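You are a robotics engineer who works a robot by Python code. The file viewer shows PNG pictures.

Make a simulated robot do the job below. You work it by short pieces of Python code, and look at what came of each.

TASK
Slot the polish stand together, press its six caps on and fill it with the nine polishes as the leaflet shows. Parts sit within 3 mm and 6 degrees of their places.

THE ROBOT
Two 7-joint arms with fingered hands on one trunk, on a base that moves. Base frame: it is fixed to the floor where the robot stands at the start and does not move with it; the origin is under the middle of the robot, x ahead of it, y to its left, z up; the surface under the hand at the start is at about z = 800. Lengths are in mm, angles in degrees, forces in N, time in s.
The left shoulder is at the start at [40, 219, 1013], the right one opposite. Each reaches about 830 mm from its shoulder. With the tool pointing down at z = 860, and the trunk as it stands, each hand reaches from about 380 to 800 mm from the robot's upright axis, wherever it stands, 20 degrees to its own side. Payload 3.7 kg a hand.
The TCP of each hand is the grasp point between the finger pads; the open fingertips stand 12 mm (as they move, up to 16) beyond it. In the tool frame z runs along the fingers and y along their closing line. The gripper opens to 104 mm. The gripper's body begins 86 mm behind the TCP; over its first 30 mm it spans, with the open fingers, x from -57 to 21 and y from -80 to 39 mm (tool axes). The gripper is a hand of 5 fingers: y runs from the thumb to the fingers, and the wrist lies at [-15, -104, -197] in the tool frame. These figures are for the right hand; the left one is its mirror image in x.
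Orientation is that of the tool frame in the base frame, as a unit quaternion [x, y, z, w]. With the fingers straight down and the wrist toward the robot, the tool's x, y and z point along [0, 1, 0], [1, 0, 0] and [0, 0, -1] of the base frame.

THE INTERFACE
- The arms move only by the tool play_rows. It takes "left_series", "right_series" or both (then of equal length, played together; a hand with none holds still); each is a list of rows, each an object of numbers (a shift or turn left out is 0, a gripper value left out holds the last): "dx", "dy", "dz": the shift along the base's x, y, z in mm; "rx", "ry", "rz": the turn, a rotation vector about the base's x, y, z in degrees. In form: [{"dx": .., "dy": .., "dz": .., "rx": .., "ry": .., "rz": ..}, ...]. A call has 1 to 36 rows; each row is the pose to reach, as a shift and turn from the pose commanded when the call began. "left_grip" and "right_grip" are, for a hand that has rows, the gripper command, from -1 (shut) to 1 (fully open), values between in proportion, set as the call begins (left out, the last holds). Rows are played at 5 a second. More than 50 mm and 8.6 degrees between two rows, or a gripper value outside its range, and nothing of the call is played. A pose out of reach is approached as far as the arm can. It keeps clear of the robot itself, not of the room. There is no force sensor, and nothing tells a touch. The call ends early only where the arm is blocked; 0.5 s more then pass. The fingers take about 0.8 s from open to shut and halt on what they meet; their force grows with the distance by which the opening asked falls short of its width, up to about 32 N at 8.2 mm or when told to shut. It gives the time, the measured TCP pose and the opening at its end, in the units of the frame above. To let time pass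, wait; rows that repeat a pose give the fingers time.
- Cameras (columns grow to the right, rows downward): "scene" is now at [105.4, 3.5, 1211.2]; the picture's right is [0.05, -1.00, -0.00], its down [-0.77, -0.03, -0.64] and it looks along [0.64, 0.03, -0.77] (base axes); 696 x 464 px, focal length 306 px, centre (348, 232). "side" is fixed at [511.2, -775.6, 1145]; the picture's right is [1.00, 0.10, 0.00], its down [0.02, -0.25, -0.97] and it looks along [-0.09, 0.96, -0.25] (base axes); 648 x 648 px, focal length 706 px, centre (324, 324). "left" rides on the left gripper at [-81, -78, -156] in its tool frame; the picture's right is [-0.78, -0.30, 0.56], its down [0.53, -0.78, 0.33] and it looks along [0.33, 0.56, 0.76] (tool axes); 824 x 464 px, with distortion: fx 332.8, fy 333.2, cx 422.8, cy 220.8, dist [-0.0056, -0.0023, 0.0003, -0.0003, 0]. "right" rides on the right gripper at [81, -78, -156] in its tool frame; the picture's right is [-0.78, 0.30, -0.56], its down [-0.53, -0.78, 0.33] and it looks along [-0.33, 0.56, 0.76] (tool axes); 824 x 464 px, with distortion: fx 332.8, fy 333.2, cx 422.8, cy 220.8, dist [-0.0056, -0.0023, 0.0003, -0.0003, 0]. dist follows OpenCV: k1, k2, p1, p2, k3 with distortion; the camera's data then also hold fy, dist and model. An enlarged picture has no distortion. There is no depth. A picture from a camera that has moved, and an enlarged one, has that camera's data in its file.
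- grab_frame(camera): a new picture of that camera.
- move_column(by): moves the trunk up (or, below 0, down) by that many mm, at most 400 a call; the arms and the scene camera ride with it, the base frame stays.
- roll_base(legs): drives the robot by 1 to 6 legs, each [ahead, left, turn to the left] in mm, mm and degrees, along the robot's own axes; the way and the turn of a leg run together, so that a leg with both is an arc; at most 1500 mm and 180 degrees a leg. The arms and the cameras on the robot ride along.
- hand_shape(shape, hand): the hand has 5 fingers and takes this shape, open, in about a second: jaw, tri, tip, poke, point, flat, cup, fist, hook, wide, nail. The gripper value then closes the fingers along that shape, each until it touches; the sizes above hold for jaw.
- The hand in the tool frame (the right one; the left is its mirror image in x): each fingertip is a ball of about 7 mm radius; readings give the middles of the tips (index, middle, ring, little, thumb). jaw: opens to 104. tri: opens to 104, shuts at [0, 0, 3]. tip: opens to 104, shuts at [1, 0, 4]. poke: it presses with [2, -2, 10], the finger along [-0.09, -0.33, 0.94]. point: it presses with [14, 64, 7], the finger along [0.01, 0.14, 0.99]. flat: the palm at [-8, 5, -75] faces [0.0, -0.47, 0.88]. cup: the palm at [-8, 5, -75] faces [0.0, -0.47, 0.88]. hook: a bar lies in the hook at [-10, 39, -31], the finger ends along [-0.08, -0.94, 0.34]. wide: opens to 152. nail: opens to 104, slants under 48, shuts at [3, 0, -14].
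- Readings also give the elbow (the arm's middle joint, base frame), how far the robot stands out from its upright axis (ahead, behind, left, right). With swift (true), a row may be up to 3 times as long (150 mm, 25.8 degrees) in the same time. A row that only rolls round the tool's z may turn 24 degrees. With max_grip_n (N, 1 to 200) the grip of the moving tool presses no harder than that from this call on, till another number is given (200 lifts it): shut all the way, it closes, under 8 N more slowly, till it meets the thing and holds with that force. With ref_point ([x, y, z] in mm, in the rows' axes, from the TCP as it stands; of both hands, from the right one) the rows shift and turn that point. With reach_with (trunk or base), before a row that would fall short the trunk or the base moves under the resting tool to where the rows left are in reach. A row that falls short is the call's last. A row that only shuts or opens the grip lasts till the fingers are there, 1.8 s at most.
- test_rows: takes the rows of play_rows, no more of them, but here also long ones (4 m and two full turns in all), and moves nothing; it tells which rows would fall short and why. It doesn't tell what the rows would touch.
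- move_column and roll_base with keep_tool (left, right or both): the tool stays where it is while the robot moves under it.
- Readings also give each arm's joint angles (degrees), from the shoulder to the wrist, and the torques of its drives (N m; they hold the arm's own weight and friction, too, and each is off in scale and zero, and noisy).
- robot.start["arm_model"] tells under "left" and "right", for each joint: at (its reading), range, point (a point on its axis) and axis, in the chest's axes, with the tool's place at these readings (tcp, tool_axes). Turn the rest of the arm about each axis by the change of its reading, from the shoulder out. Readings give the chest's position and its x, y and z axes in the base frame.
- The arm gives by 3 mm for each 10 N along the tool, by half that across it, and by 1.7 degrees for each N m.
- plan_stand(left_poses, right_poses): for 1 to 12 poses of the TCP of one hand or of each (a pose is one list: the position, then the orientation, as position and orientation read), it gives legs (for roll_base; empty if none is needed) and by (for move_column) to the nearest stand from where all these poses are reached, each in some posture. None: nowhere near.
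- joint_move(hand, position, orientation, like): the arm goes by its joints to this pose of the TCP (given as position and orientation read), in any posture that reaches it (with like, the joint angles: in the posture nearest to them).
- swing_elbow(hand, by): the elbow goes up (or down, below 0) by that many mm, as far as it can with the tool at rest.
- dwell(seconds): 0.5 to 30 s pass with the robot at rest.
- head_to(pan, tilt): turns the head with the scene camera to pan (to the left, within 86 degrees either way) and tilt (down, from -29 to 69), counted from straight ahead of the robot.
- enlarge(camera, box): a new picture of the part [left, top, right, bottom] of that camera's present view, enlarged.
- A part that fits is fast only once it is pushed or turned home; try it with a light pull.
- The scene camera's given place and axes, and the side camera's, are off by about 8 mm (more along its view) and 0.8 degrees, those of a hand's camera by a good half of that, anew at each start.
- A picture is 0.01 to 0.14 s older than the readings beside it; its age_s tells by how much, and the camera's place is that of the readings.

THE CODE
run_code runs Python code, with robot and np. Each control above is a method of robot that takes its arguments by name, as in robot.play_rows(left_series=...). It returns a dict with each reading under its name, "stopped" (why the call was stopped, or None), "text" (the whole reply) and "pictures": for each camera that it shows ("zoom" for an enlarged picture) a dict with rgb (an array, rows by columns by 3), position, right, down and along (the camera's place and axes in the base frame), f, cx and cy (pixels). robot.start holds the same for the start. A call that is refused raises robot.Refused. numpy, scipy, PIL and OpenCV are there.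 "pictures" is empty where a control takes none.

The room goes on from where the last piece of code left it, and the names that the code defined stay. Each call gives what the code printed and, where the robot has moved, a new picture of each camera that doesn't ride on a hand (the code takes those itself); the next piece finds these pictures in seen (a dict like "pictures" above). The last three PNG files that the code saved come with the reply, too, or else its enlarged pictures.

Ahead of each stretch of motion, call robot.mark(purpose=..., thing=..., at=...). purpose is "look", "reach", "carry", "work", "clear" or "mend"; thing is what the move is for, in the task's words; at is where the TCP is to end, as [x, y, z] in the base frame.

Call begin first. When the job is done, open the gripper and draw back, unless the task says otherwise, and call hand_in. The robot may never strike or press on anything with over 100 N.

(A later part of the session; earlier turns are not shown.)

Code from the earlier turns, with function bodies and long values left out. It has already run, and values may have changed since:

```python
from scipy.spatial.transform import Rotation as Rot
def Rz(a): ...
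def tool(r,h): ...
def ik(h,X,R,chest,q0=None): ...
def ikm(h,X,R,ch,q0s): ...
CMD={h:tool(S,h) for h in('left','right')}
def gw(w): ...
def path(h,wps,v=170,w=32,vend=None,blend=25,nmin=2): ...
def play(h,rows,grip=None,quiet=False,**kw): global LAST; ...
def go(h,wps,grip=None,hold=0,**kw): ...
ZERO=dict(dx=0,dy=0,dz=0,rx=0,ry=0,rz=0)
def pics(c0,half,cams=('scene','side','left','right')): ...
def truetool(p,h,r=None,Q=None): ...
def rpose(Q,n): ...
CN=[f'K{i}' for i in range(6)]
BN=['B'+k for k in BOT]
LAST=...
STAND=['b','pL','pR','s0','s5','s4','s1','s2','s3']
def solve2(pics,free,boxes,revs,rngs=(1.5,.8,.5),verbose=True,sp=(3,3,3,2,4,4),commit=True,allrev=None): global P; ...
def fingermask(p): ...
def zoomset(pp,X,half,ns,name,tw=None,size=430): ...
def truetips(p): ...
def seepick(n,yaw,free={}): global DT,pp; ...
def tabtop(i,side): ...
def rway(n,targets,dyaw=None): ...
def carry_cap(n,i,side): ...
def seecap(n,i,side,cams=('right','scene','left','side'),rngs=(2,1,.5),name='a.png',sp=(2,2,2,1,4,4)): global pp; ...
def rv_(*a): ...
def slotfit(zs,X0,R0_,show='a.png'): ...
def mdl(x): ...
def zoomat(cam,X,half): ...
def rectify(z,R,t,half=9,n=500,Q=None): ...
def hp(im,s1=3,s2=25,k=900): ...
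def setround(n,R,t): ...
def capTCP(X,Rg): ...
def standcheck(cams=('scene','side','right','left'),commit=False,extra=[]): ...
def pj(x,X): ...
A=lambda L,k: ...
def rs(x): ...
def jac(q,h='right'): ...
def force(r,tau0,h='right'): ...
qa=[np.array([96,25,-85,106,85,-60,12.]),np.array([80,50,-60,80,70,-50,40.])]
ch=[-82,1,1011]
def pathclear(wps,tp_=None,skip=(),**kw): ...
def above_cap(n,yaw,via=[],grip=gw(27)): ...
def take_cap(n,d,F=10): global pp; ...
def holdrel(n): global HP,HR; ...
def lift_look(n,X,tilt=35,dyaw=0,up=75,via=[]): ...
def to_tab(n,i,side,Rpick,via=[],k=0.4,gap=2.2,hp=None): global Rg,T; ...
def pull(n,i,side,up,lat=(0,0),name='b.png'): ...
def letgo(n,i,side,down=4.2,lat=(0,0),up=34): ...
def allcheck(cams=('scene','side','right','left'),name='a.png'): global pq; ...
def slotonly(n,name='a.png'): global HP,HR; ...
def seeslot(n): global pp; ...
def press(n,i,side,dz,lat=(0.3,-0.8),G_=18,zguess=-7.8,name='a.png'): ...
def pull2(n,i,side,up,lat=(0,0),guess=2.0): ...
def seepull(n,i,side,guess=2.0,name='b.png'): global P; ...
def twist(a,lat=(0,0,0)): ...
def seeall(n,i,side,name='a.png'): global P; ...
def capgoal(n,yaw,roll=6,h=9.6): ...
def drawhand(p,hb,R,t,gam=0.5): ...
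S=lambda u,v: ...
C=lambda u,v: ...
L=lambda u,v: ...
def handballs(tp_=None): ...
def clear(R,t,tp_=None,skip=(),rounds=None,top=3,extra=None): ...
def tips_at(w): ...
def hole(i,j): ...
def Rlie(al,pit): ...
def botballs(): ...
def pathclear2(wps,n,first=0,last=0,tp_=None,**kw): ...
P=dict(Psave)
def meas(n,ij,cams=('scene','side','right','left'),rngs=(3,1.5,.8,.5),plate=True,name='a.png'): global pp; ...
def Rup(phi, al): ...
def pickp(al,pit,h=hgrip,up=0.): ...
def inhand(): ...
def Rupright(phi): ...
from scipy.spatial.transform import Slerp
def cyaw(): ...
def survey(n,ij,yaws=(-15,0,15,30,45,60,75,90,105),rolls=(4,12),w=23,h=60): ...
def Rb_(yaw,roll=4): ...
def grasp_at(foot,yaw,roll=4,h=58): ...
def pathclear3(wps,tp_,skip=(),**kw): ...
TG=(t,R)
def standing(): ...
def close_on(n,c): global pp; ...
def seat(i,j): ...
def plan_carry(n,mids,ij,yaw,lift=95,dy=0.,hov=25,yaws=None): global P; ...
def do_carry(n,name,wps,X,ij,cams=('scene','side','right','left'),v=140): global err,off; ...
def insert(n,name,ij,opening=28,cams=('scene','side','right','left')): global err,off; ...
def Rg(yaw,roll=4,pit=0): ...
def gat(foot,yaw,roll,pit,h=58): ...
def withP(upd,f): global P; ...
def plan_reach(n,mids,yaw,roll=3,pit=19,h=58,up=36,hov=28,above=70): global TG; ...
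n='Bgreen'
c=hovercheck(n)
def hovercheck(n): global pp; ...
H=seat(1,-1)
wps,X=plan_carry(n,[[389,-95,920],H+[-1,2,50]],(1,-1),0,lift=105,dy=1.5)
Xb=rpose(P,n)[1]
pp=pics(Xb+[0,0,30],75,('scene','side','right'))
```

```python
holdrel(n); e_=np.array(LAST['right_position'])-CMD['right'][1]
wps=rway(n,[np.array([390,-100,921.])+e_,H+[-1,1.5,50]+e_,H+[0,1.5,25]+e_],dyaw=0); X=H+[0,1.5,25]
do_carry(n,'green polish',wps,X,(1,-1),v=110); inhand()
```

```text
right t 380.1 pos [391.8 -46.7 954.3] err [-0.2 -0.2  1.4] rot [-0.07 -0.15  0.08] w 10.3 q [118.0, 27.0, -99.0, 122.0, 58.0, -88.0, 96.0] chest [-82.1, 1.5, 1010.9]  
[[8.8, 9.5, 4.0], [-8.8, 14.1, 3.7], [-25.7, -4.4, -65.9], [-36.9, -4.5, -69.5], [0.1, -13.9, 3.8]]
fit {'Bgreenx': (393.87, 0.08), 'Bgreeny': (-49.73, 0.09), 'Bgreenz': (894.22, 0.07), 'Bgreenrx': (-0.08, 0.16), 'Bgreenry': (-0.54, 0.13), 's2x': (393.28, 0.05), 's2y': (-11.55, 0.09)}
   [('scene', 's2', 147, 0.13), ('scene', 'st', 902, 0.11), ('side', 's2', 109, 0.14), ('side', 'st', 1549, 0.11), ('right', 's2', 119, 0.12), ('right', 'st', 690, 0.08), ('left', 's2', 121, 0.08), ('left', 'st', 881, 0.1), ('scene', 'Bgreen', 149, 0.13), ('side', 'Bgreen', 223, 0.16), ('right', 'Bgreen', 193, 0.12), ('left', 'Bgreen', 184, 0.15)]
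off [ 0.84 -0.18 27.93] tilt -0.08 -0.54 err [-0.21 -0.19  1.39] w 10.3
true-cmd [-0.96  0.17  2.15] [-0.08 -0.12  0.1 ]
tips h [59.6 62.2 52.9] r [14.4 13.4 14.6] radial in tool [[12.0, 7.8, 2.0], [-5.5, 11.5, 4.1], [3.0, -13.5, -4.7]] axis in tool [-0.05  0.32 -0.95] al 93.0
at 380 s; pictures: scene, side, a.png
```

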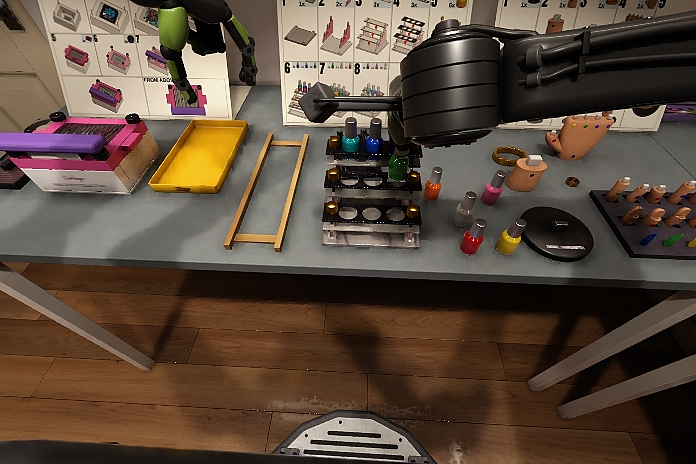

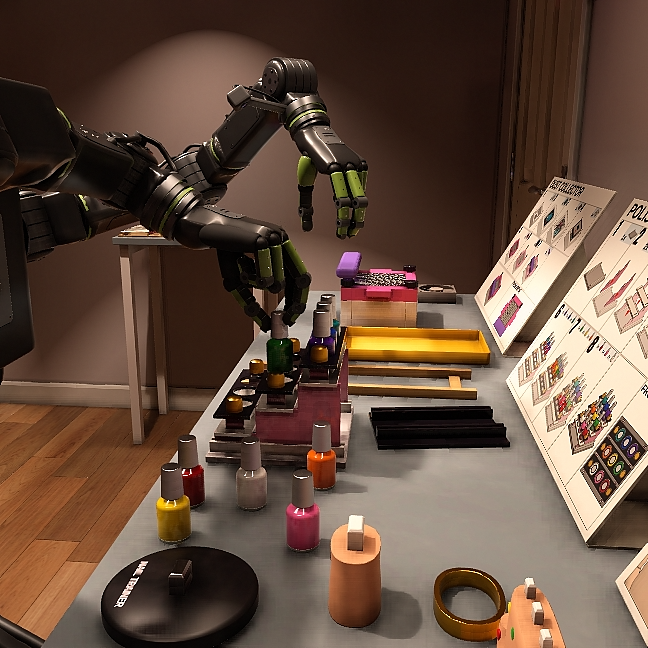

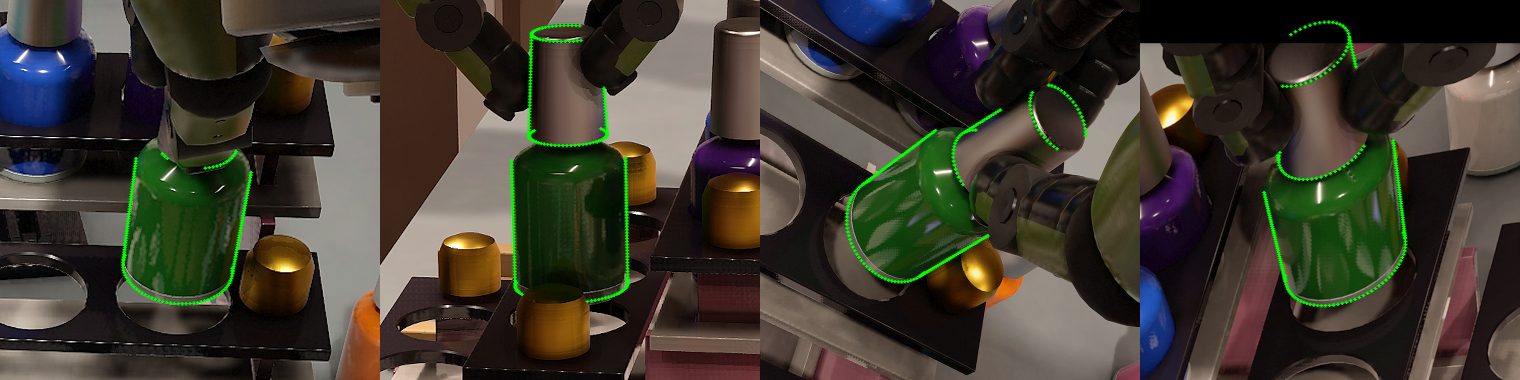

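```python
ok=insert(n,'green polish',(1,-1),opening=25); print(ok,LAST['right_fingertips'])
print(clear(*tool(LAST,'right'),None,top=4))
```

```text
right t 381.4 pos [390.7 -47.  939.7] err [-0.9 -0.5  0.3] rot [-0.06 -0.14  0.08] w 10.3 q [116.0, 26.0, -99.0, 122.0, 56.0, -88.0, 98.0] chest [-82.0, 1.5, 1010.9]  
fit {'Bgreenx': (392.33, 0.11), 'Bgreeny': (-49.89, 0.12), 'Bgreenz': (879.56, 0.08), 'Bgreenrx': (-0.09, 0.19), 'Bgreenry': (0.13, 0.15), 's2x': (393.23, 0.05), 's2y': (-11.53, 0.09)}
   [('scene', 's2', 145, 0.11), ('scene', 'st', 809, 0.12), ('side', 's2', 107, 0.15), ('side', 'st', 1513, 0.11), ('right', 's2', 123, 0.11), ('right', 'st', 595, 0.08), ('left', 's2', 126, 0.08), ('left', 'st', 781, 0.1), ('scene', 'Bgreen', 75, 0.11), ('side', 'Bgreen', 179, 0.1), ('right', 'Bgreen', 134, 0.13), ('left', 'Bgreen', 148, 0.14)]
off [-0.64 -0.36 13.27] tilt -0.09 0.13 err [-0.92 -0.5   0.26] w 10.3
right t 382.4 pos [392.2 -46.8 926.3] err [ 0.6 -0.3 -0.1] rot [-0.06 -0.14  0.08] w 10.3 q [115.0, 26.0, -100.0, 123.0, 54.0, -88.0, 99.0] chest [-82.0, 1.5, 1010.9]  
fit {'Bgreenx': (392.44, 0.12), 'Bgreeny': (-49.64, 0.15), 'Bgreenz': (867.18, 0.07), 'Bgreenrx': (-0.08, 0.21), 'Bgreenry': (0.17, 0.16), 's2x': (393.21, 0.04), 's2y': (-11.53, 0.1)}
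   [('scene', 's2', 142, 0.13), ('scene', 'st', 730, 0.14), ('side', 's2', 109, 0.12), ('side', 'st', 1412, 0.11), ('right', 's2', 124, 0.09), ('right', 'st', 522, 0.09), ('left', 's2', 125, 0.08), ('left', 'st', 669, 0.1), ('scene', 'Bgreen', 74, 0.14), ('side', 'Bgreen', 166, 0.14), ('right', 'Bgreen', 128, 0.09), ('left', 'Bgreen', 118, 0.1)]
off [-0.52 -0.12  0.89] tilt -0.08 0.17 err [ 0.64 -0.26 -0.07] w 10.3
right t 383.7 pos [390.6 -47.8 926.5] err [-1.  -1.3  0.1] rot [-0.06 -0.14  0.08] w 26.0 q [115.0, 26.0, -100.0, 123.0, 54.0, -88.0, 99.0] chest [-82.1, 1.5, 1010.9]  
fit {'Bgreenx': (392.46, 0.11), 'Bgreeny': (-49.72, 0.15), 'Bgreenz': (867.14, 0.07), 'Bgreenrx': (-0.04, 0.19), 'Bgreenry': (0.12, 0.14), 's2x': (393.21, 0.05), 's2y': (-11.54, 0.1)}
   [('scene', 's2', 140, 0.13), ('scene', 'st', 733, 0.14), ('side', 's2', 109, 0.13), ('side', 'st', 1399, 0.14), ('right', 's2', 122, 0.09), ('right', 'st', 566, 0.09), ('left', 's2', 124, 0.09), ('left', 'st', 681, 0.11), ('scene', 'Bgreen', 73, 0.12), ('side', 'Bgreen', 214, 0.11), ('right', 'Bgreen', 158, 0.09), ('left', 'Bgreen', 194, 0.07)]
off [-0.5  -0.18  0.84] tilt -0.04 0.12 err [-0.96 -1.26  0.13] w 26.0
True [[8.7, 19.2, 3.7], [-9.9, 20.3, 4.0], [-25.0, -7.0, -58.5], [-36.0, -8.7, -64.3], [-0.3, -21.4, 3.0]]
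[(3.2, 'Bgreen', 24), (4.7, 'Bpurple', 16), (8.8, 's3', 0), (14.8, 'Bblue', 2)]
at 384 s; pictures: scene, side, b.png, a.png
```

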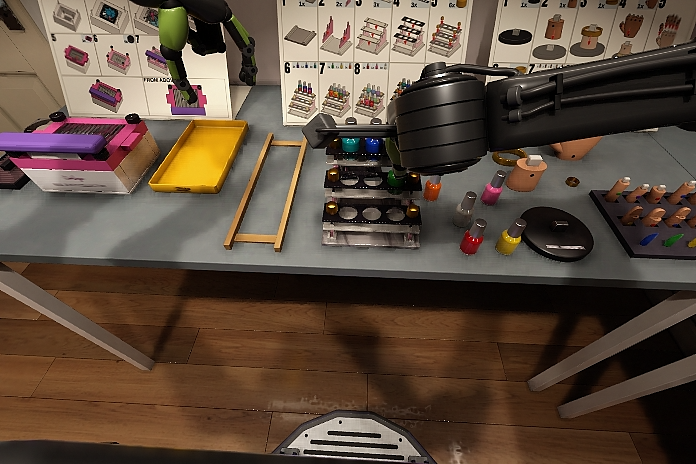

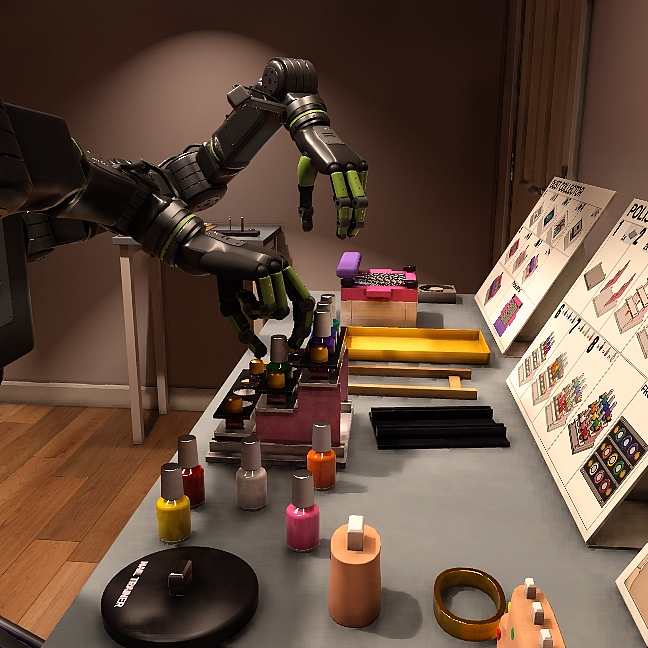

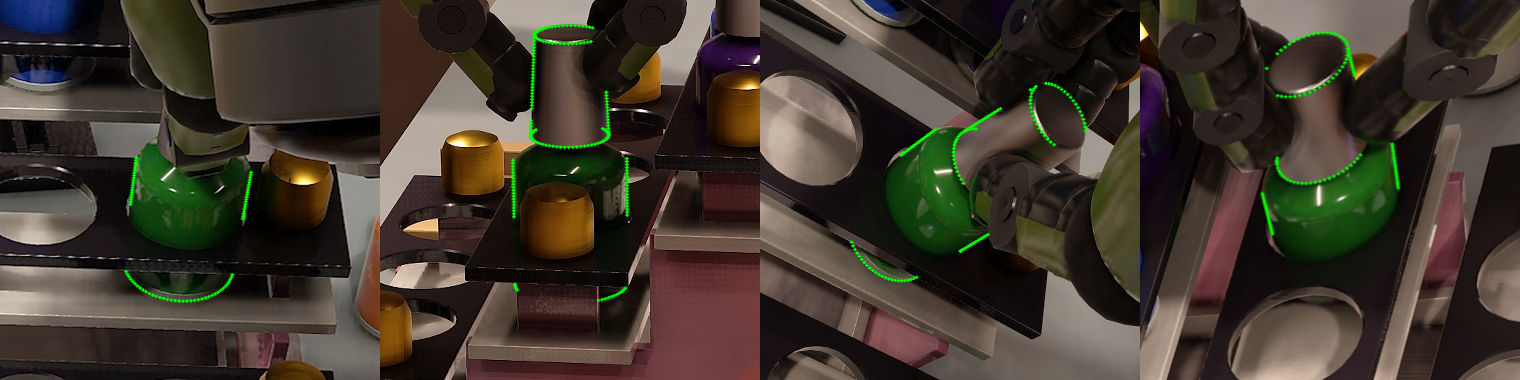

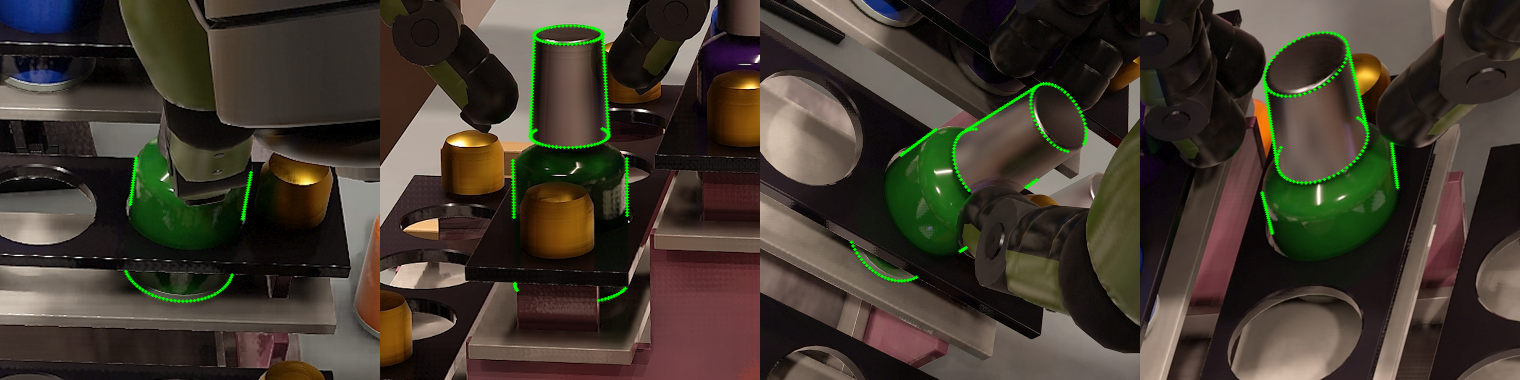

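```python
n='Byellow'
for y in (30,40,50,60,75):
    t,R=gat(rpose(P,n)[1],y,3,19,56); b=ikm('right',t,R,ch,qa); print(y,clear(R,t,tips_at(26),skip=(n,),top=2),round(b[0]),b[1].round(),b[4][3].round())
def plan_reach(n,mids,yaw,roll=3,pit=19,h=56,up=(-3,0,40),hov=36,above=75):
    global TG
    t,R=gat(rpose(P,n)[1],yaw,roll,pit,h); TG=(t,R); Rc,tc=CMD['right']; sl=Slerp([0,1],Rot.from_matrix([Rc,R]))
    wps=[(tc+np.array(up),None)]+[(np.array(m,float),sl(u).as_matrix()) for m,u in mids]+[(t+[0,0,above],R),(t+[0,0,hov],R)]
    print(pathclear3(wps,None,v=150), clear(R,t,tips_at(26),skip=(n,)))
    tx=robot.test_rows(right_series=path('right',wps+[(t,R)],v=150))['text']; print(tx[:400] if 'every row' not in tx else 'in reach'); assert 'every row is in reach' in tx
    return wps
wps=plan_reach(n,[([365,-110,972],0.35)],50)
```

```text
30 [(28.0, 'Bred', 1), (37.9, 'disc', 24)] 4 [ 29.  90. -31. 140.  55. -36.  37.] [ -24. -535. 1012.]
40 [(24.0, 'Bred', 1), (35.2, 'disc', 24)] 10 [ 30.  91. -33. 134.  79. -29.   9.] [ -28. -535. 1018.]
50 [(20.6, 'Bred', 2), (33.0, 'disc', 24)] 16 [  5.  70.   5. 128.  92. -52. -17.] [ -14. -517.  907.]
60 [(18.3, 'Bred', 1), (31.1, 'disc', 24)] 23 [ 13.  66.   1. 121. 102. -61. -31.] [   4. -507.  890.]
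75 [(17.3, 'Bred', 1), (29.3, 'disc', 24)] 33 [ 25.  63.  -9. 111. 114. -71. -48.] [  36. -500.  889.]
[(3.7, 'Bgreen'), (8.4, 'Bgreen'), (20.2, 'Bpurple'), (31.8, 'Bgreen'), (43.3, 'Bgreen'), (58.6, 'Bgreen'), (74.3, 'Bred'), (66.6, 'Bred'), (61.5, 'Byellow'), (52.6, 'Byellow'), (37.7, 'Byellow'), (18.4, 'Byellow'), (12.2, 'Byellow')] [(20.6, 'Bred', 2), (33.0, 'disc', 24), (39.6, 'table', 24)]
in reach
at 384 s; pictures: scene, side
```

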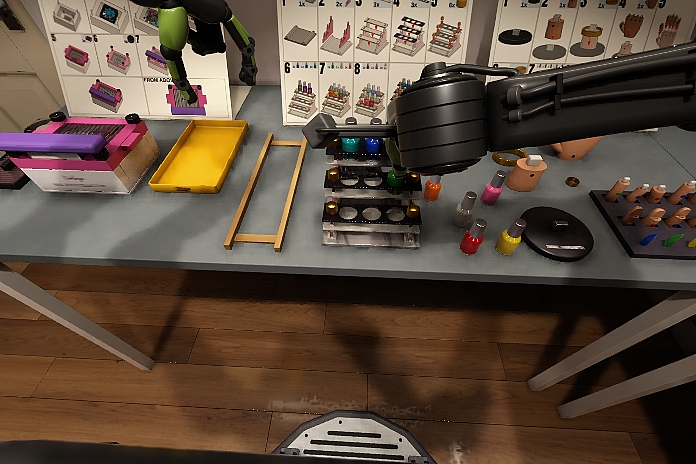

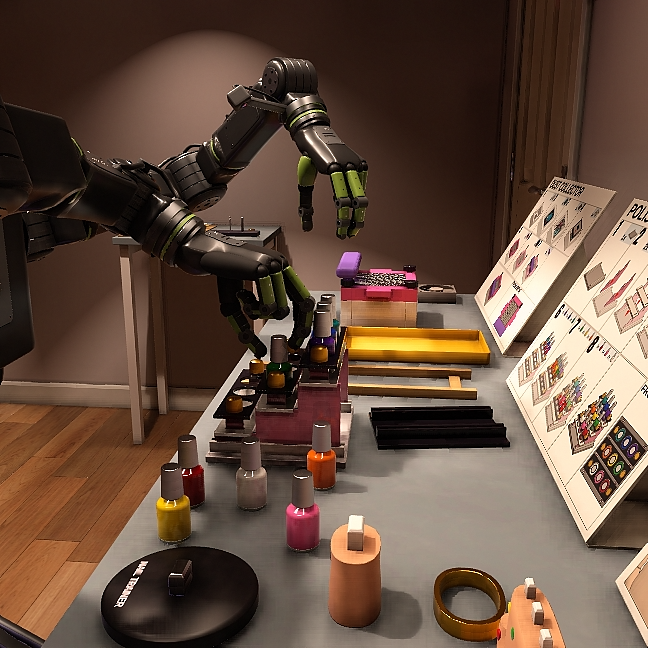

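```python
def ikpath(wps,step=2,**kw):
    rows=path('right',wps,**kw); Rc,tc=CMD['right']; q=np.array(LAST['right_joint angles'])
    for r_ in rows[::step]+[rows[-1]]:
        R=rv_(r_['rx'],r_['ry'],r_['rz'])@Rc; t=tc+[r_['dx'],r_['dy'],r_['dz']]
        q,e,mg,pts=ik('right',t,R,np.array(ch,float),q); print(t.round(),q.round(),round(e,2),round(mg),pts[3].round())
wps=plan_reach(n,[([375,-125,970],0.6)],55)
ikpath(wps+[TG],v=150)
```

```text
[(3.7, 'Bgreen'), (9.7, 'Bgreen'), (17.6, 'Bpurple'), (22.6, 'Bpurple'), (31.4, 'Bpurple'), (39.4, 'Bgreen'), (49.4, 'Bgreen'), (64.2, 'Bgreen'), (71.5, 'Bred'), (65.8, 'Bred'), (54.2, 'Byellow'), (39.6, 'Byellow'), (19.0, 'Byellow'), (12.2, 'Byellow')] [(19.3, 'Bred', 2), (32.0, 'disc', 24), (39.6, 'table', 24)]
in reach
[391. -47. 933.] [ 117.   26. -102.  122.   56.  -87.   99.] 0.0 22 [ 220. -340. 1141.]
[387. -54. 967.] [119.  30. -98. 123.  59. -85.  92.] 0.0 21 [ 206. -360. 1148.]
[382. -83. 968.] [109.  44. -87. 128.  57. -78.  74.] 0.0 16 [ 186. -422. 1093.]
[ 377. -112.  969.] [ 98.  55. -75. 129.  62. -68.  53.] 0.0 15 [ 152. -466. 1045.]
[ 363. -153.  961.] [ 85.  66. -62. 129.  75. -58.  29.] 0.0 15 [  99. -502. 1008.]
[ 341. -203.  946.] [ 57.  76. -35. 127.  94. -54.   0.] 0.0 17 [  40. -523.  977.]
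[ 327. -236.  916.] [ 22.  72.  -1. 124. 102. -60. -19.] 0.0 20 [  12. -519.  927.]
[ 327. -236.  867.] [ 10.  68.   3. 125.  98. -57. -24.] 0.0 19 [  -3. -513.  900.]
[ 327. -236.  861.] [  9.  68.   3. 125.  97. -56. -24.] 0.0 19 [  -5. -512.  897.]
at 384 s; pictures: scene, side
```

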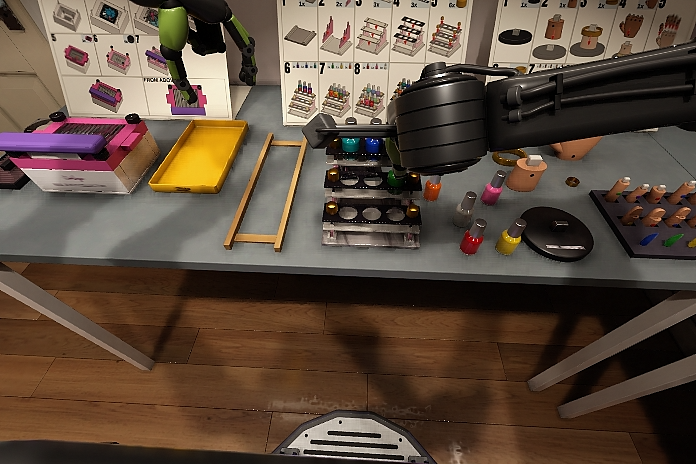

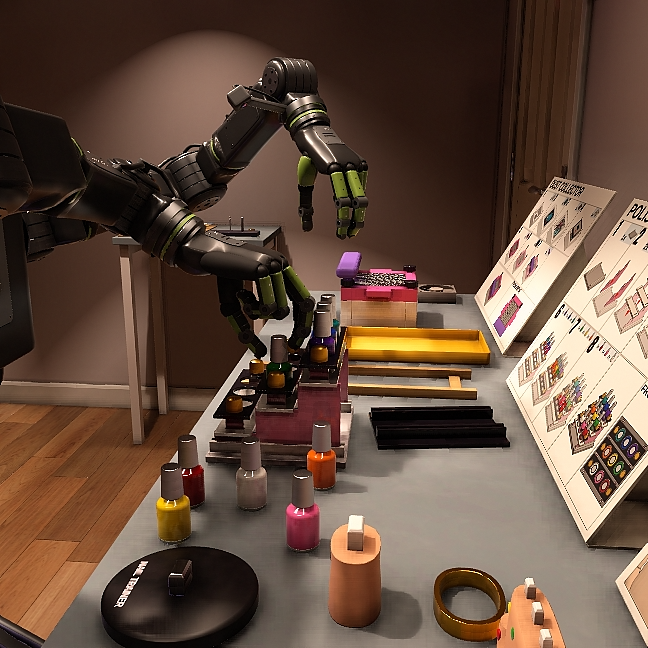

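```python
def close_on(n,c,opening=37):
    global pp
    r=go('right',[(TG[0]+c,None)],v=80,grip=gw(opening))
    r=play('right',[ZERO],grip=-1,max_grip_n=10); print(LAST['right_fingertips'])
    ft=rpose(P,n)[1]
    pp=pics(ft+[0,0,45],70,('scene','side','right'))
    solve2(pp,{n:['x','y','z','rx','ry']},STAND,[k for k in BN if k!=n],rngs=(3,1.5,.7,.5))
    inhand(); zoomset(pp,ft+[0,0,45],45,[n],'a.png',size=380)
robot.mark(purpose='reach',thing='yellow polish',at=[float(x) for x in TG[0]])
r=go('right',wps,v=150); print(LAST['right_elbow'])
c=hovercheck(n); print(c)
zoomset(pp,rpose(P,n)[1]+[0,0,60],55,[n],'a.png',size=380)
```

```text
right t 387.5 pos [ 327.3 -237.3  897. ] err [ 0.3 -1.2  0.3] rot [-0.22  0.08 -0.16] w 25.9 q [103.0, 88.0, -97.0, 124.0, 116.0, -39.0, -29.0] chest [-80.7, -0.6, 1012.1]  
[-15.3, -536.9, 1016.4]
fit {'Byellowx': (327.5, 0.05), 'Byellowy': (-235.57, 0.06)}
   [('side', 'st', 560, 0.11), ('right', 'st', 639, 0.09), ('scene', 'Byellow', 287, 0.09), ('scene', 'st', 659, 0.1), ('side', 'Byellow', 289, 0.1), ('right', 'Byellow', 270, 0.1)]
true-cmd [ 0.93 -0.39  0.62] err [ 0.3  -1.18  0.3 ] bottle moved [-0.05  0.09  0.  ]
[-0.36 -0.3  -0.16]
at 388 s; pictures: scene, side, a.png
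```

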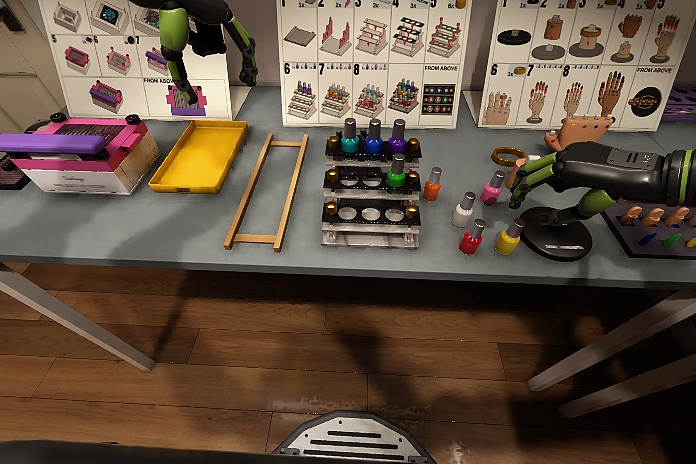

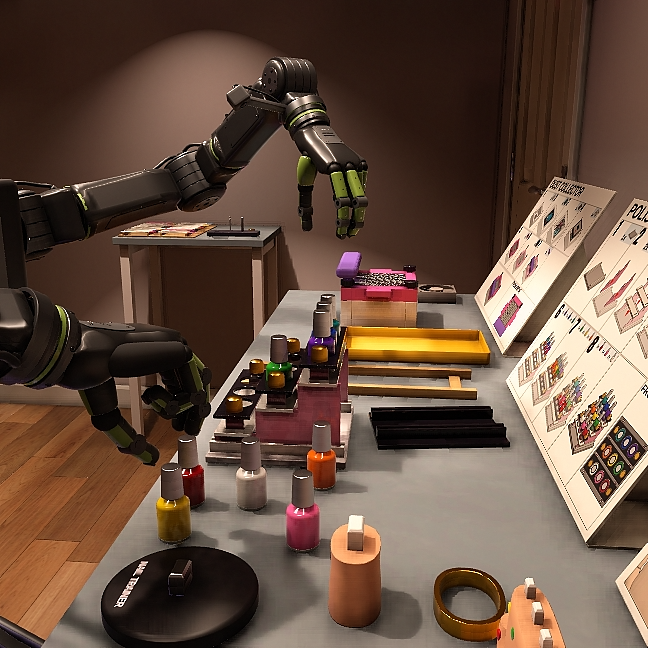

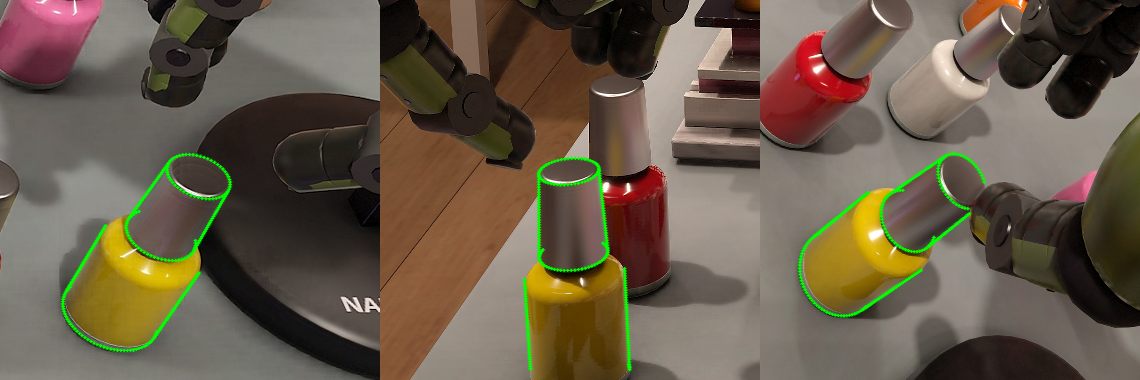

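```python
close_on(n,c)
H=seat(1,0)
wps,X=plan_carry(n,[[350,-150,925],[350,-45,925],H+[-8,0,52],H+[-2,0,45]],(1,0),0,lift=90,yaws=[35,8],hov=26)
ikpath(wps,v=140)
```

```text
right t 389.0 pos [ 327.4 -236.8  861.2] err [ 0.8 -0.4  0.7] rot [-0.07  0.25  0.03] w 36.6 q [98.0, 88.0, -100.0, 125.0, 114.0, -33.0, -33.0] chest [-80.6, -0.6, 1012.1]  
right t 390.3 pos [ 326.  -237.2  859.6] err [-0.6 -0.8 -0.9] rot [-0.08  0.15 -0.13] w 13.7 q [98.0, 88.0, -100.0, 125.0, 114.0, -33.0, -33.0] chest [-80.7, -0.6, 1012.1]  
[[8.7, 9.5, 3.8], [-9.9, 13.5, 3.8], [-25.6, -7.0, -56.7], [-36.4, -8.8, -61.9], [0.3, -16.6, 2.7]]
fit {'Byellowx': (327.43, 0.09), 'Byellowy': (-235.54, 0.1), 'Byellowz': (801.5, 0.08), 'Byellowrx': (1.44, 0.14), 'Byellowry': (-0.4, 0.13)}
   [('side', 'st', 322, 0.13), ('right', 'st', 587, 0.08), ('scene', 'Byellow', 210, 0.1), ('scene', 'st', 615, 0.1), ('side', 'Byellow', 226, 0.14), ('right', 'Byellow', 202, 0.08)]
true-cmd [-1.44 -1.16  0.04] [-0.02  0.14 -0.11]
tips h [58.4 60.8 50.8] r [13.1 15.2 16.2] radial in tool [[9.8, 8.3, 2.5], [-8.7, 11.5, 4.8], [1.0, -15.1, -5.7]] axis in tool [-0.06  0.35 -0.94] al 93.4
[(23.9, 'disc'), (30.2, 'disc'), (36.7, 'Bred'), (37.5, 'Bred'), (35.8, 'Bred'), (44.2, 'Bred'), (54.2, 'Bred'), (50.8, 's2'), (38.3, 'K2'), (30.5, 'Bgreen'), (20.0, 'Bgreen'), (11.6, 'Bgreen'), (13.5, 'Bgreen'), (9.5, 'Bgreen'), (6.6, 's2')]
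every row is in reach
right fi
[ 327. -236.  867.] [ 10.  68.   3. 125.  98. -57. -24.] 0.0 19 [  -4. -513.  900.]
[ 327. -236.  915.] [ 21.  72.  -1. 124. 102. -60. -19.] 0.0 20 [  11. -519.  926.]
[ 331. -219.  957.] [ 46.  76. -20. 125. 100. -58.  -7.] 0.0 19 [  30. -524.  966.]
[ 344. -170.  976.] [ 86.  71. -59. 131.  82. -59.  25.] 0.0 13 [  76. -512. 1013.]
[ 350. -121.  984.] [102.  58. -74. 134.  66. -70.  54.] 0.0 10 [ 135. -477. 1056.]
[350. -72. 984.] [116.  41. -89. 133.  60. -81.  81.] 0.0 11 [ 181. -413. 1124.]
[367. -28. 981.] [124.  25. -98. 124.  62. -87.  97.] 0.0 20 [ 203. -334. 1176.]
[393. -11. 959.] [ 121.   19. -102.  118.   59.  -87.  101.] 0.0 26 [ 220. -301. 1168.]
[393. -11. 952.] [ 120.   19. -102.  118.   58.  -88.  101.] 0.0 26 [ 223. -301. 1164.]
at 390 s; pictures: scene, side, a.png
```

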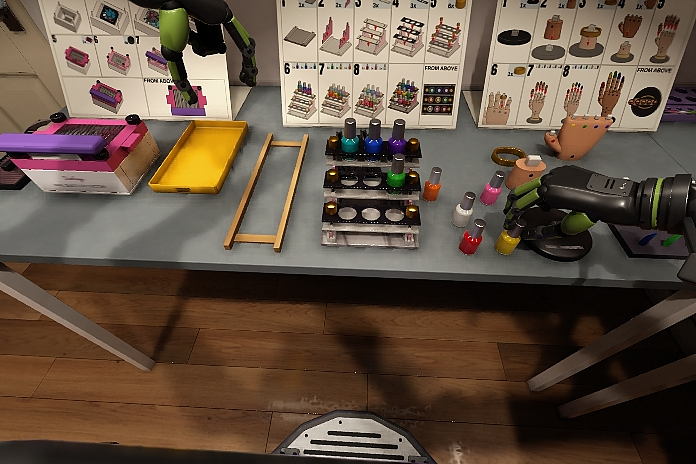

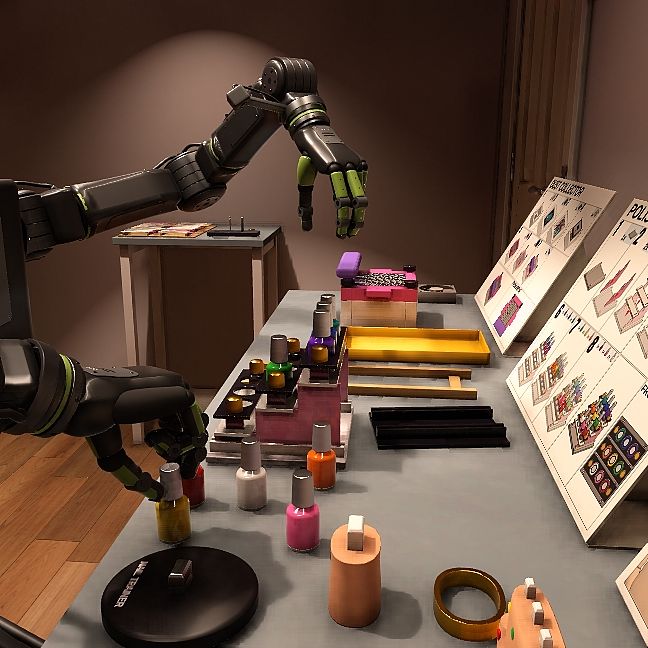

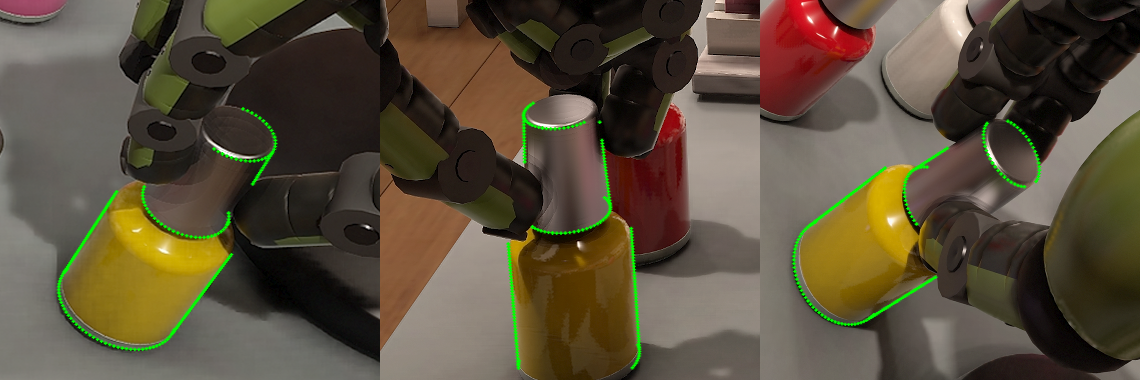

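```python
def plan_carry(n,mids,ij,yaw,lift=95,dx=0.,dy=0.,hov=25,yaws=None):
    holdrel(n); Rk,f0=rpose(P,n); Rc,tc=CMD['right']; y0=cyaw(); H=seat(*ij); e_=np.array(LAST['right_position'])-tc
    tg=[np.array(m,float) for m in mids]+[H+[dx,dy,hov]]
    wps=[(tc+[0,0,lift],Rc)]
    for k,X in enumerate(tg):
        yk=yaw if yaws is None or k>=len(yaws) else yaws[k]
        D=Rz(yk-y0)@Rk.T; wps.append((D@(tc+e_-f0)+X,D@Rc))
    print([(c[0],c[1]) for c in pathclear2(wps,n,v=140)])
    tx=robot.test_rows(right_series=path('right',wps,v=140))['text']; print(tx[:30]); assert 'every row is in reach' in tx
    return wps,tg[-1]
wps,X=plan_carry(n,[[346,-150,925],[344,-50,925],[360,-10,922],H+[-3,1,46]],(1,0),0,lift=90,yaws=[38,14,3],dx=-2,hov=27)
do_carry(n,'yellow polish',wps,X,(1,0)); inhand()
```

```text
[(23.9, 'disc'), (28.4, 'disc'), (36.2, 'Bred'), (37.1, 'Bred'), (35.9, 'Bred'), (39.0, 'Bred'), (48.3, 'Bred'), (57.2, 'Bred'), (45.5, 's2'), (36.9, 'K2'), (27.0, 'Bgreen'), (22.3, 'Bgreen'), (24.5, 'Bgreen'), (17.1, 'Bgreen'), (10.0, 'Bgreen'), (6.6, 's2')]
every row is in reach
right fi
right t 394.5 pos [389.5 -10.1 950.9] err [-0.9  0.7 -1.2] rot [ 0.27 -0.02  0.09] w 10.4 q [119.0, 19.0, -100.0, 119.0, 58.0, -89.0, 101.0] chest [-82.2, 0.9, 1011.9]  
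[[9.1, 8.6, 3.4], [-8.7, 12.1, 3.0], [-25.2, -3.8, -65.2], [-37.1, -5.6, -70.0], [0.3, -15.3, 3.5]]
fit {'Byellowx': (395.13, 0.08), 'Byellowy': (-14.82, 0.08), 'Byellowz': (893.42, 0.07), 'Byellowrx': (-2.82, 0.14), 'Byellowry': (-4.96, 0.13), 's2x': (393.22, 0.04), 's2y': (-11.53, 0.08)}
   [('scene', 's2', 166, 0.12), ('scene', 'st', 1016, 0.11), ('side', 's2', 104, 0.13), ('side', 'st', 1651, 0.11), ('right', 's2', 133, 0.12), ('right', 'st', 868, 0.09), ('left', 's2', 119, 0.08), ('left', 'st', 1122, 0.1), ('scene', 'Byellow', 132, 0.19), ('side', 'Byellow', 166, 0.12), ('right', 'Byellow', 190, 0.12), ('left', 'Byellow', 199, 0.14)]
off [ 2.02 -3.26 27.19] tilt -2.82 -4.96 err [-0.86  0.74 -1.21] w 10.4
true-cmd [-2.01 -1.07 -0.85] [ 0.25  0.01 -0.04]
tips h [57.3 58.7 50.8] r [11.8 13.8 15.5] radial in tool [[9.1, 7.2, 2.0], [-8.7, 10.3, 2.9], [0.3, -15.0, -4.2]] axis in tool [-0.01  0.27 -0.96] al 90.3
at 395 s; pictures: scene, side, a.png
```

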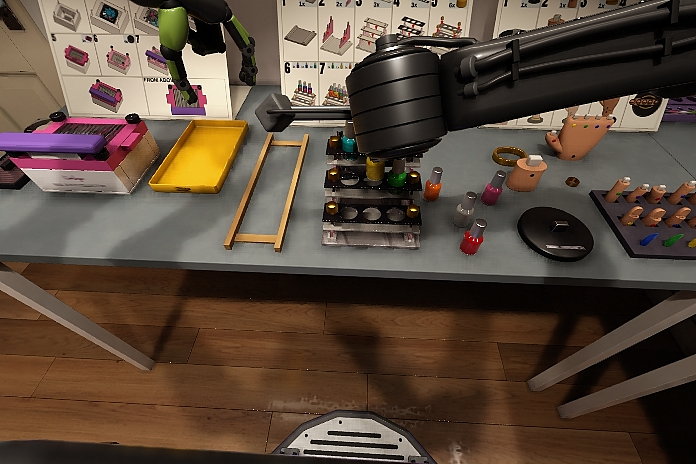

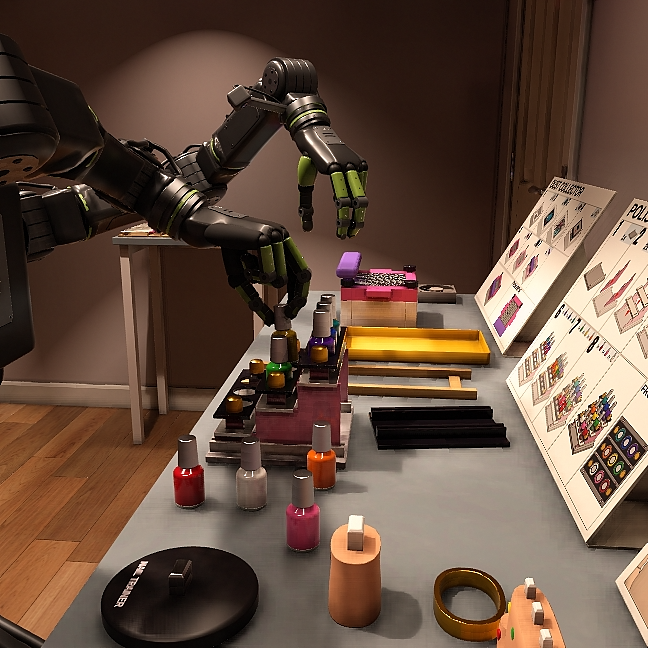

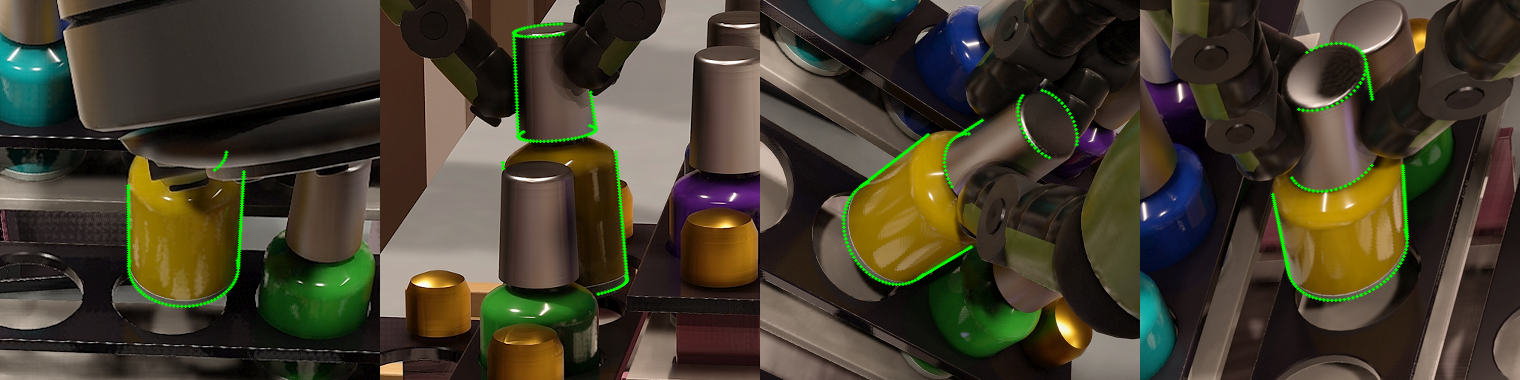

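```python
Sv=dict(P)
for y in (-10,-5,0,5):
    P=dict(Sv); (t,R),=rway(n,[seat(1,0)],dyaw=y)
    R_,t_=truetool(pp[2],'right'); d=t_-CMD['right'][1]
    print(y,clear(R,t+d,None,skip=(n,),top=2),clear(R,t+d,tips_at(19.5),skip=(n,),top=2),clear(R,t+d,tips_at(18),skip=(n,),top=1))
P=dict(Sv)
```

```text
-10 [(6.6, 'Bblue', 8), (11.7, 's3', 0)] [(2.2, 'Bblue', 2), (6.1, 's3', 0)] [(3.1, 'Bblue', 7)]
-5 [(8.0, 'Bblue', 8), (11.9, 's3', 12)] [(3.3, 'Bblue', 2), (6.5, 's3', 0)] [(4.4, 'Bblue', 2)]
0 [(6.8, 'Bblue', 20), (11.3, 's3', 12)] [(4.1, 'Bblue', 19), (6.9, 's3', 0)] [(4.8, 'Bblue', 19)]
5 [(5.6, 'Bblue', 20), (10.8, 's3', 12)] [(2.7, 'Bblue', 19), (7.0, 's3', 12)] [(3.5, 'Bblue', 19)]
at 395 s; pictures: none, as the robot has not moved
```

```python
ok=insert(n,'yellow polish',(1,0),opening=23); print(ok,LAST['right_fingertips'])
print(clear(*tool(LAST,'right'),None,top=4))
```

```text
right t 396.2 pos [391.1 -10.2 938.7] err [-1.9 -0.1  0.3] rot [0.19 0.17 0.09] w 10.5 q [117.0, 21.0, -99.0, 117.0, 60.0, -86.0, 100.0] chest [-82.1, 0.9, 1011.9]  
fit {'Byellowx': (392.62, 0.11), 'Byellowy': (-11.38, 0.11), 'Byellowz': (879.63, 0.09), 'Byellowrx': (-0.2, 0.18), 'Byellowry': (0.37, 0.16), 's2x': (393.21, 0.04), 's2y': (-11.54, 0.08)}
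   [('scene', 's2', 156, 0.1), ('scene', 'st', 1315, 0.11), ('side', 's2', 103, 0.14), ('side', 'st', 1734, 0.11), ('right', 's2', 137, 0.11), ('right', 'st', 727, 0.1), ('left', 's2', 115, 0.09), ('left', 'st', 1093, 0.1), ('scene', 'Byellow', 83, 0.08), ('side', 'Byellow', 112, 0.12), ('right', 'Byellow', 149, 0.13), ('left', 'Byellow', 137, 0.13)]
off [-0.49  0.19 13.4 ] tilt -0.2 0.37 err [-1.91 -0.1   0.32] w 10.5
right t 397.4 pos [391.8 -11.2 925.1] err [-0.5 -0.8 -0.1] rot [0.19 0.01 0.09] w 10.5 q [115.0, 21.0, -100.0, 118.0, 58.0, -86.0, 101.0] chest [-82.2, 0.9, 1011.9]  
fit {'Byellowx': (392.43, 0.13), 'Byellowy': (-12.3, 0.15), 'Byellowz': (867.28, 0.09), 'Byellowrx': (-0.24, 0.21), 'Byellowry': (0.32, 0.17), 's2x': (393.15, 0.04), 's2y': (-11.64, 0.08)}
   [('scene', 's2', 157, 0.13), ('scene', 'st', 1164, 0.12), ('side', 's2', 103, 0.11), ('side', 'st', 1649, 0.13), ('right', 's2', 127, 0.09), ('right', 'st', 662, 0.09), ('left', 's2', 136, 0.1), ('left', 'st', 1011, 0.09), ('scene', 'Byellow', 74, 0.1), ('side', 'Byellow', 93, 0.14), ('right', 'Byellow', 124, 0.1), ('left', 'Byellow', 106, 0.13)]
off [-0.61 -0.63  1.05] tilt -0.24 0.32 err [-0.52 -0.82 -0.13] w 10.5
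right t 398.7 pos [391.8 -11.4 925. ] err [-0.5 -1.  -0.2] rot [0.19 0.01 0.09] w 24.6 q [115.0, 21.0, -100.0, 118.0, 58.0, -86.0, 101.0] chest [-82.2, 0.9, 1011.9]  
fit {'Byellowx': (392.38, 0.12), 'Byellowy': (-12.41, 0.14), 'Byellowz': (867.16, 0.08), 'Byellowrx': (-0.05, 0.19), 'Byellowry': (0.15, 0.14), 's2x': (393.05, 0.04), 's2y': (-11.69, 0.08)}
   [('scene', 's2', 156, 0.16), ('scene', 'st', 1159, 0.12), ('side', 's2', 102, 0.09), ('side', 'st', 1628, 0.13), ('right', 's2', 121, 0.07), ('right', 'st', 669, 0.1), ('left', 's2', 137, 0.11), ('left', 'st', 952, 0.1), ('scene', 'Byellow', 78, 0.11), ('side', 'Byellow', 135, 0.1), ('right', 'Byellow', 147, 0.07), ('left', 'Byellow', 174, 0.11)]
off [-0.57 -0.69  0.93] tilt -0.05 0.15 err [-0.52 -1.02 -0.23] w 24.6
True [[9.0, 18.4, 4.3], [-9.6, 19.2, 2.2], [-25.3, -7.9, -57.5], [-36.0, -7.5, -63.4], [-0.4, -18.9, 2.7]]
[(0.0, 'Byellow', 24), (3.3, 'Bblue', 19), (6.1, 's3', 0), (15.5, 'Bteal', 3)]
at 399 s; pictures: scene, side, b.png, a.png
```

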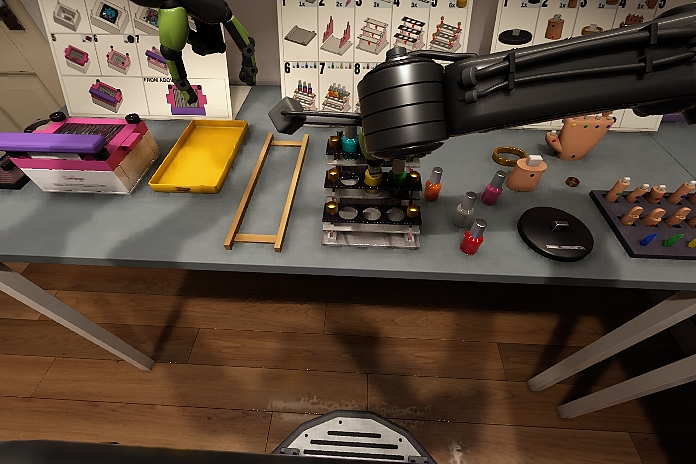

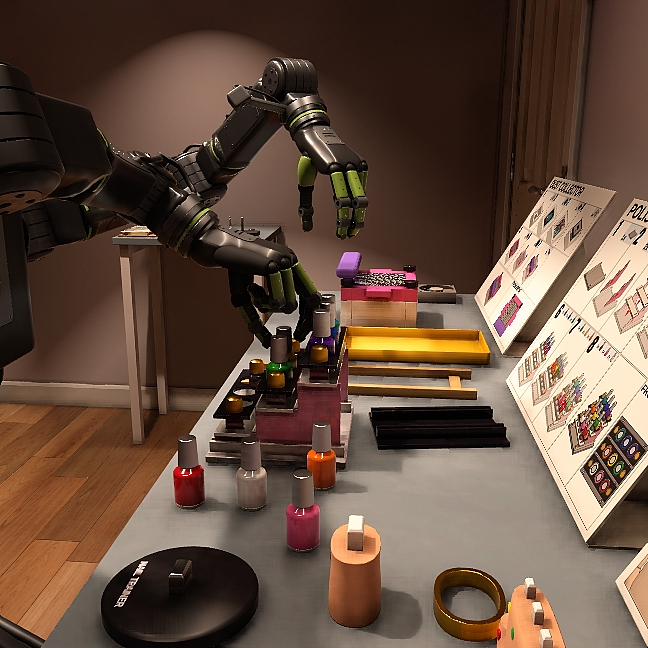

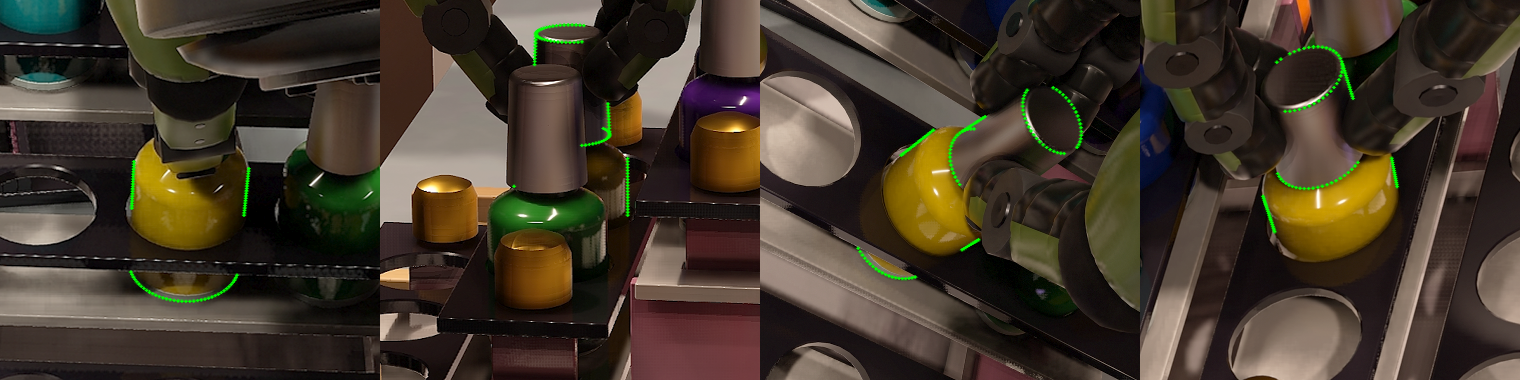

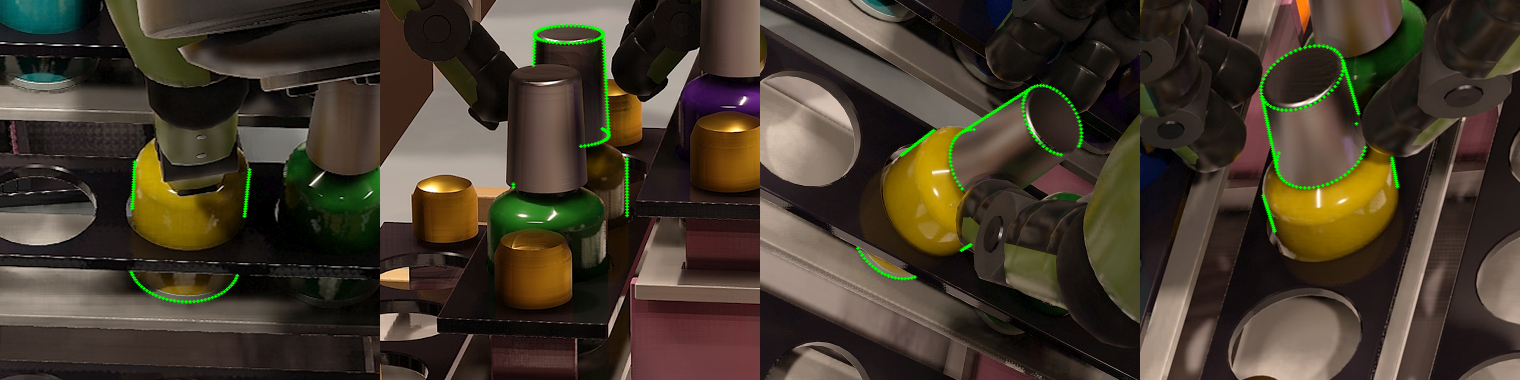

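```python
n='Borange'
wps=plan_reach(n,[([395,-105,975],0.8)],5,pit=22,up=(-3,0,42),above=85)
ikpath(wps+[TG],v=150)
```

```text
[(0.9, 'Byellow'), (5.9, 'Byellow'), (13.6, 'Bblue'), (14.9, 'Bpurple'), (19.4, 'Bpurple'), (32.1, 'Bpurple'), (32.1, 'K4'), (30.7, 'K4'), (22.6, 's3'), (17.6, 'Borange'), (11.4, 'Borange')] [(14.7, 's3', 9), (17.7, 's4', 6), (19.4, 'K4', 10)]
in reach
[392. -10. 932.] [ 117.   20. -101.  117.   60.  -85.  101.] 0.0 27 [ 229. -310. 1146.]
[390. -25. 968.] [121.  24. -99. 118.  63. -85.  96.] 0.0 26 [ 214. -327. 1162.]
[394. -82. 973.] [117.  36. -96. 126.  55. -85.  90.] 0.0 18 [ 196. -390. 1131.]
[ 423. -117.  959.] [106.  44. -90. 126.  46. -83.  81.] 0.0 18 [ 189. -423. 1080.]
[ 446. -127.  917.] [ 93.  45. -85. 124.  35. -80.  77.] 0.0 20 [ 193. -430. 1027.]
[ 446. -127.  868.] [ 81.  45. -81. 124.  25. -80.  76.] 0.0 20 [ 191. -429.  977.]
[ 446. -127.  861.] [ 79.  45. -80. 124.  24. -80.  75.] 0.0 20 [ 190. -429.  968.]
at 399 s; pictures: scene, side
```

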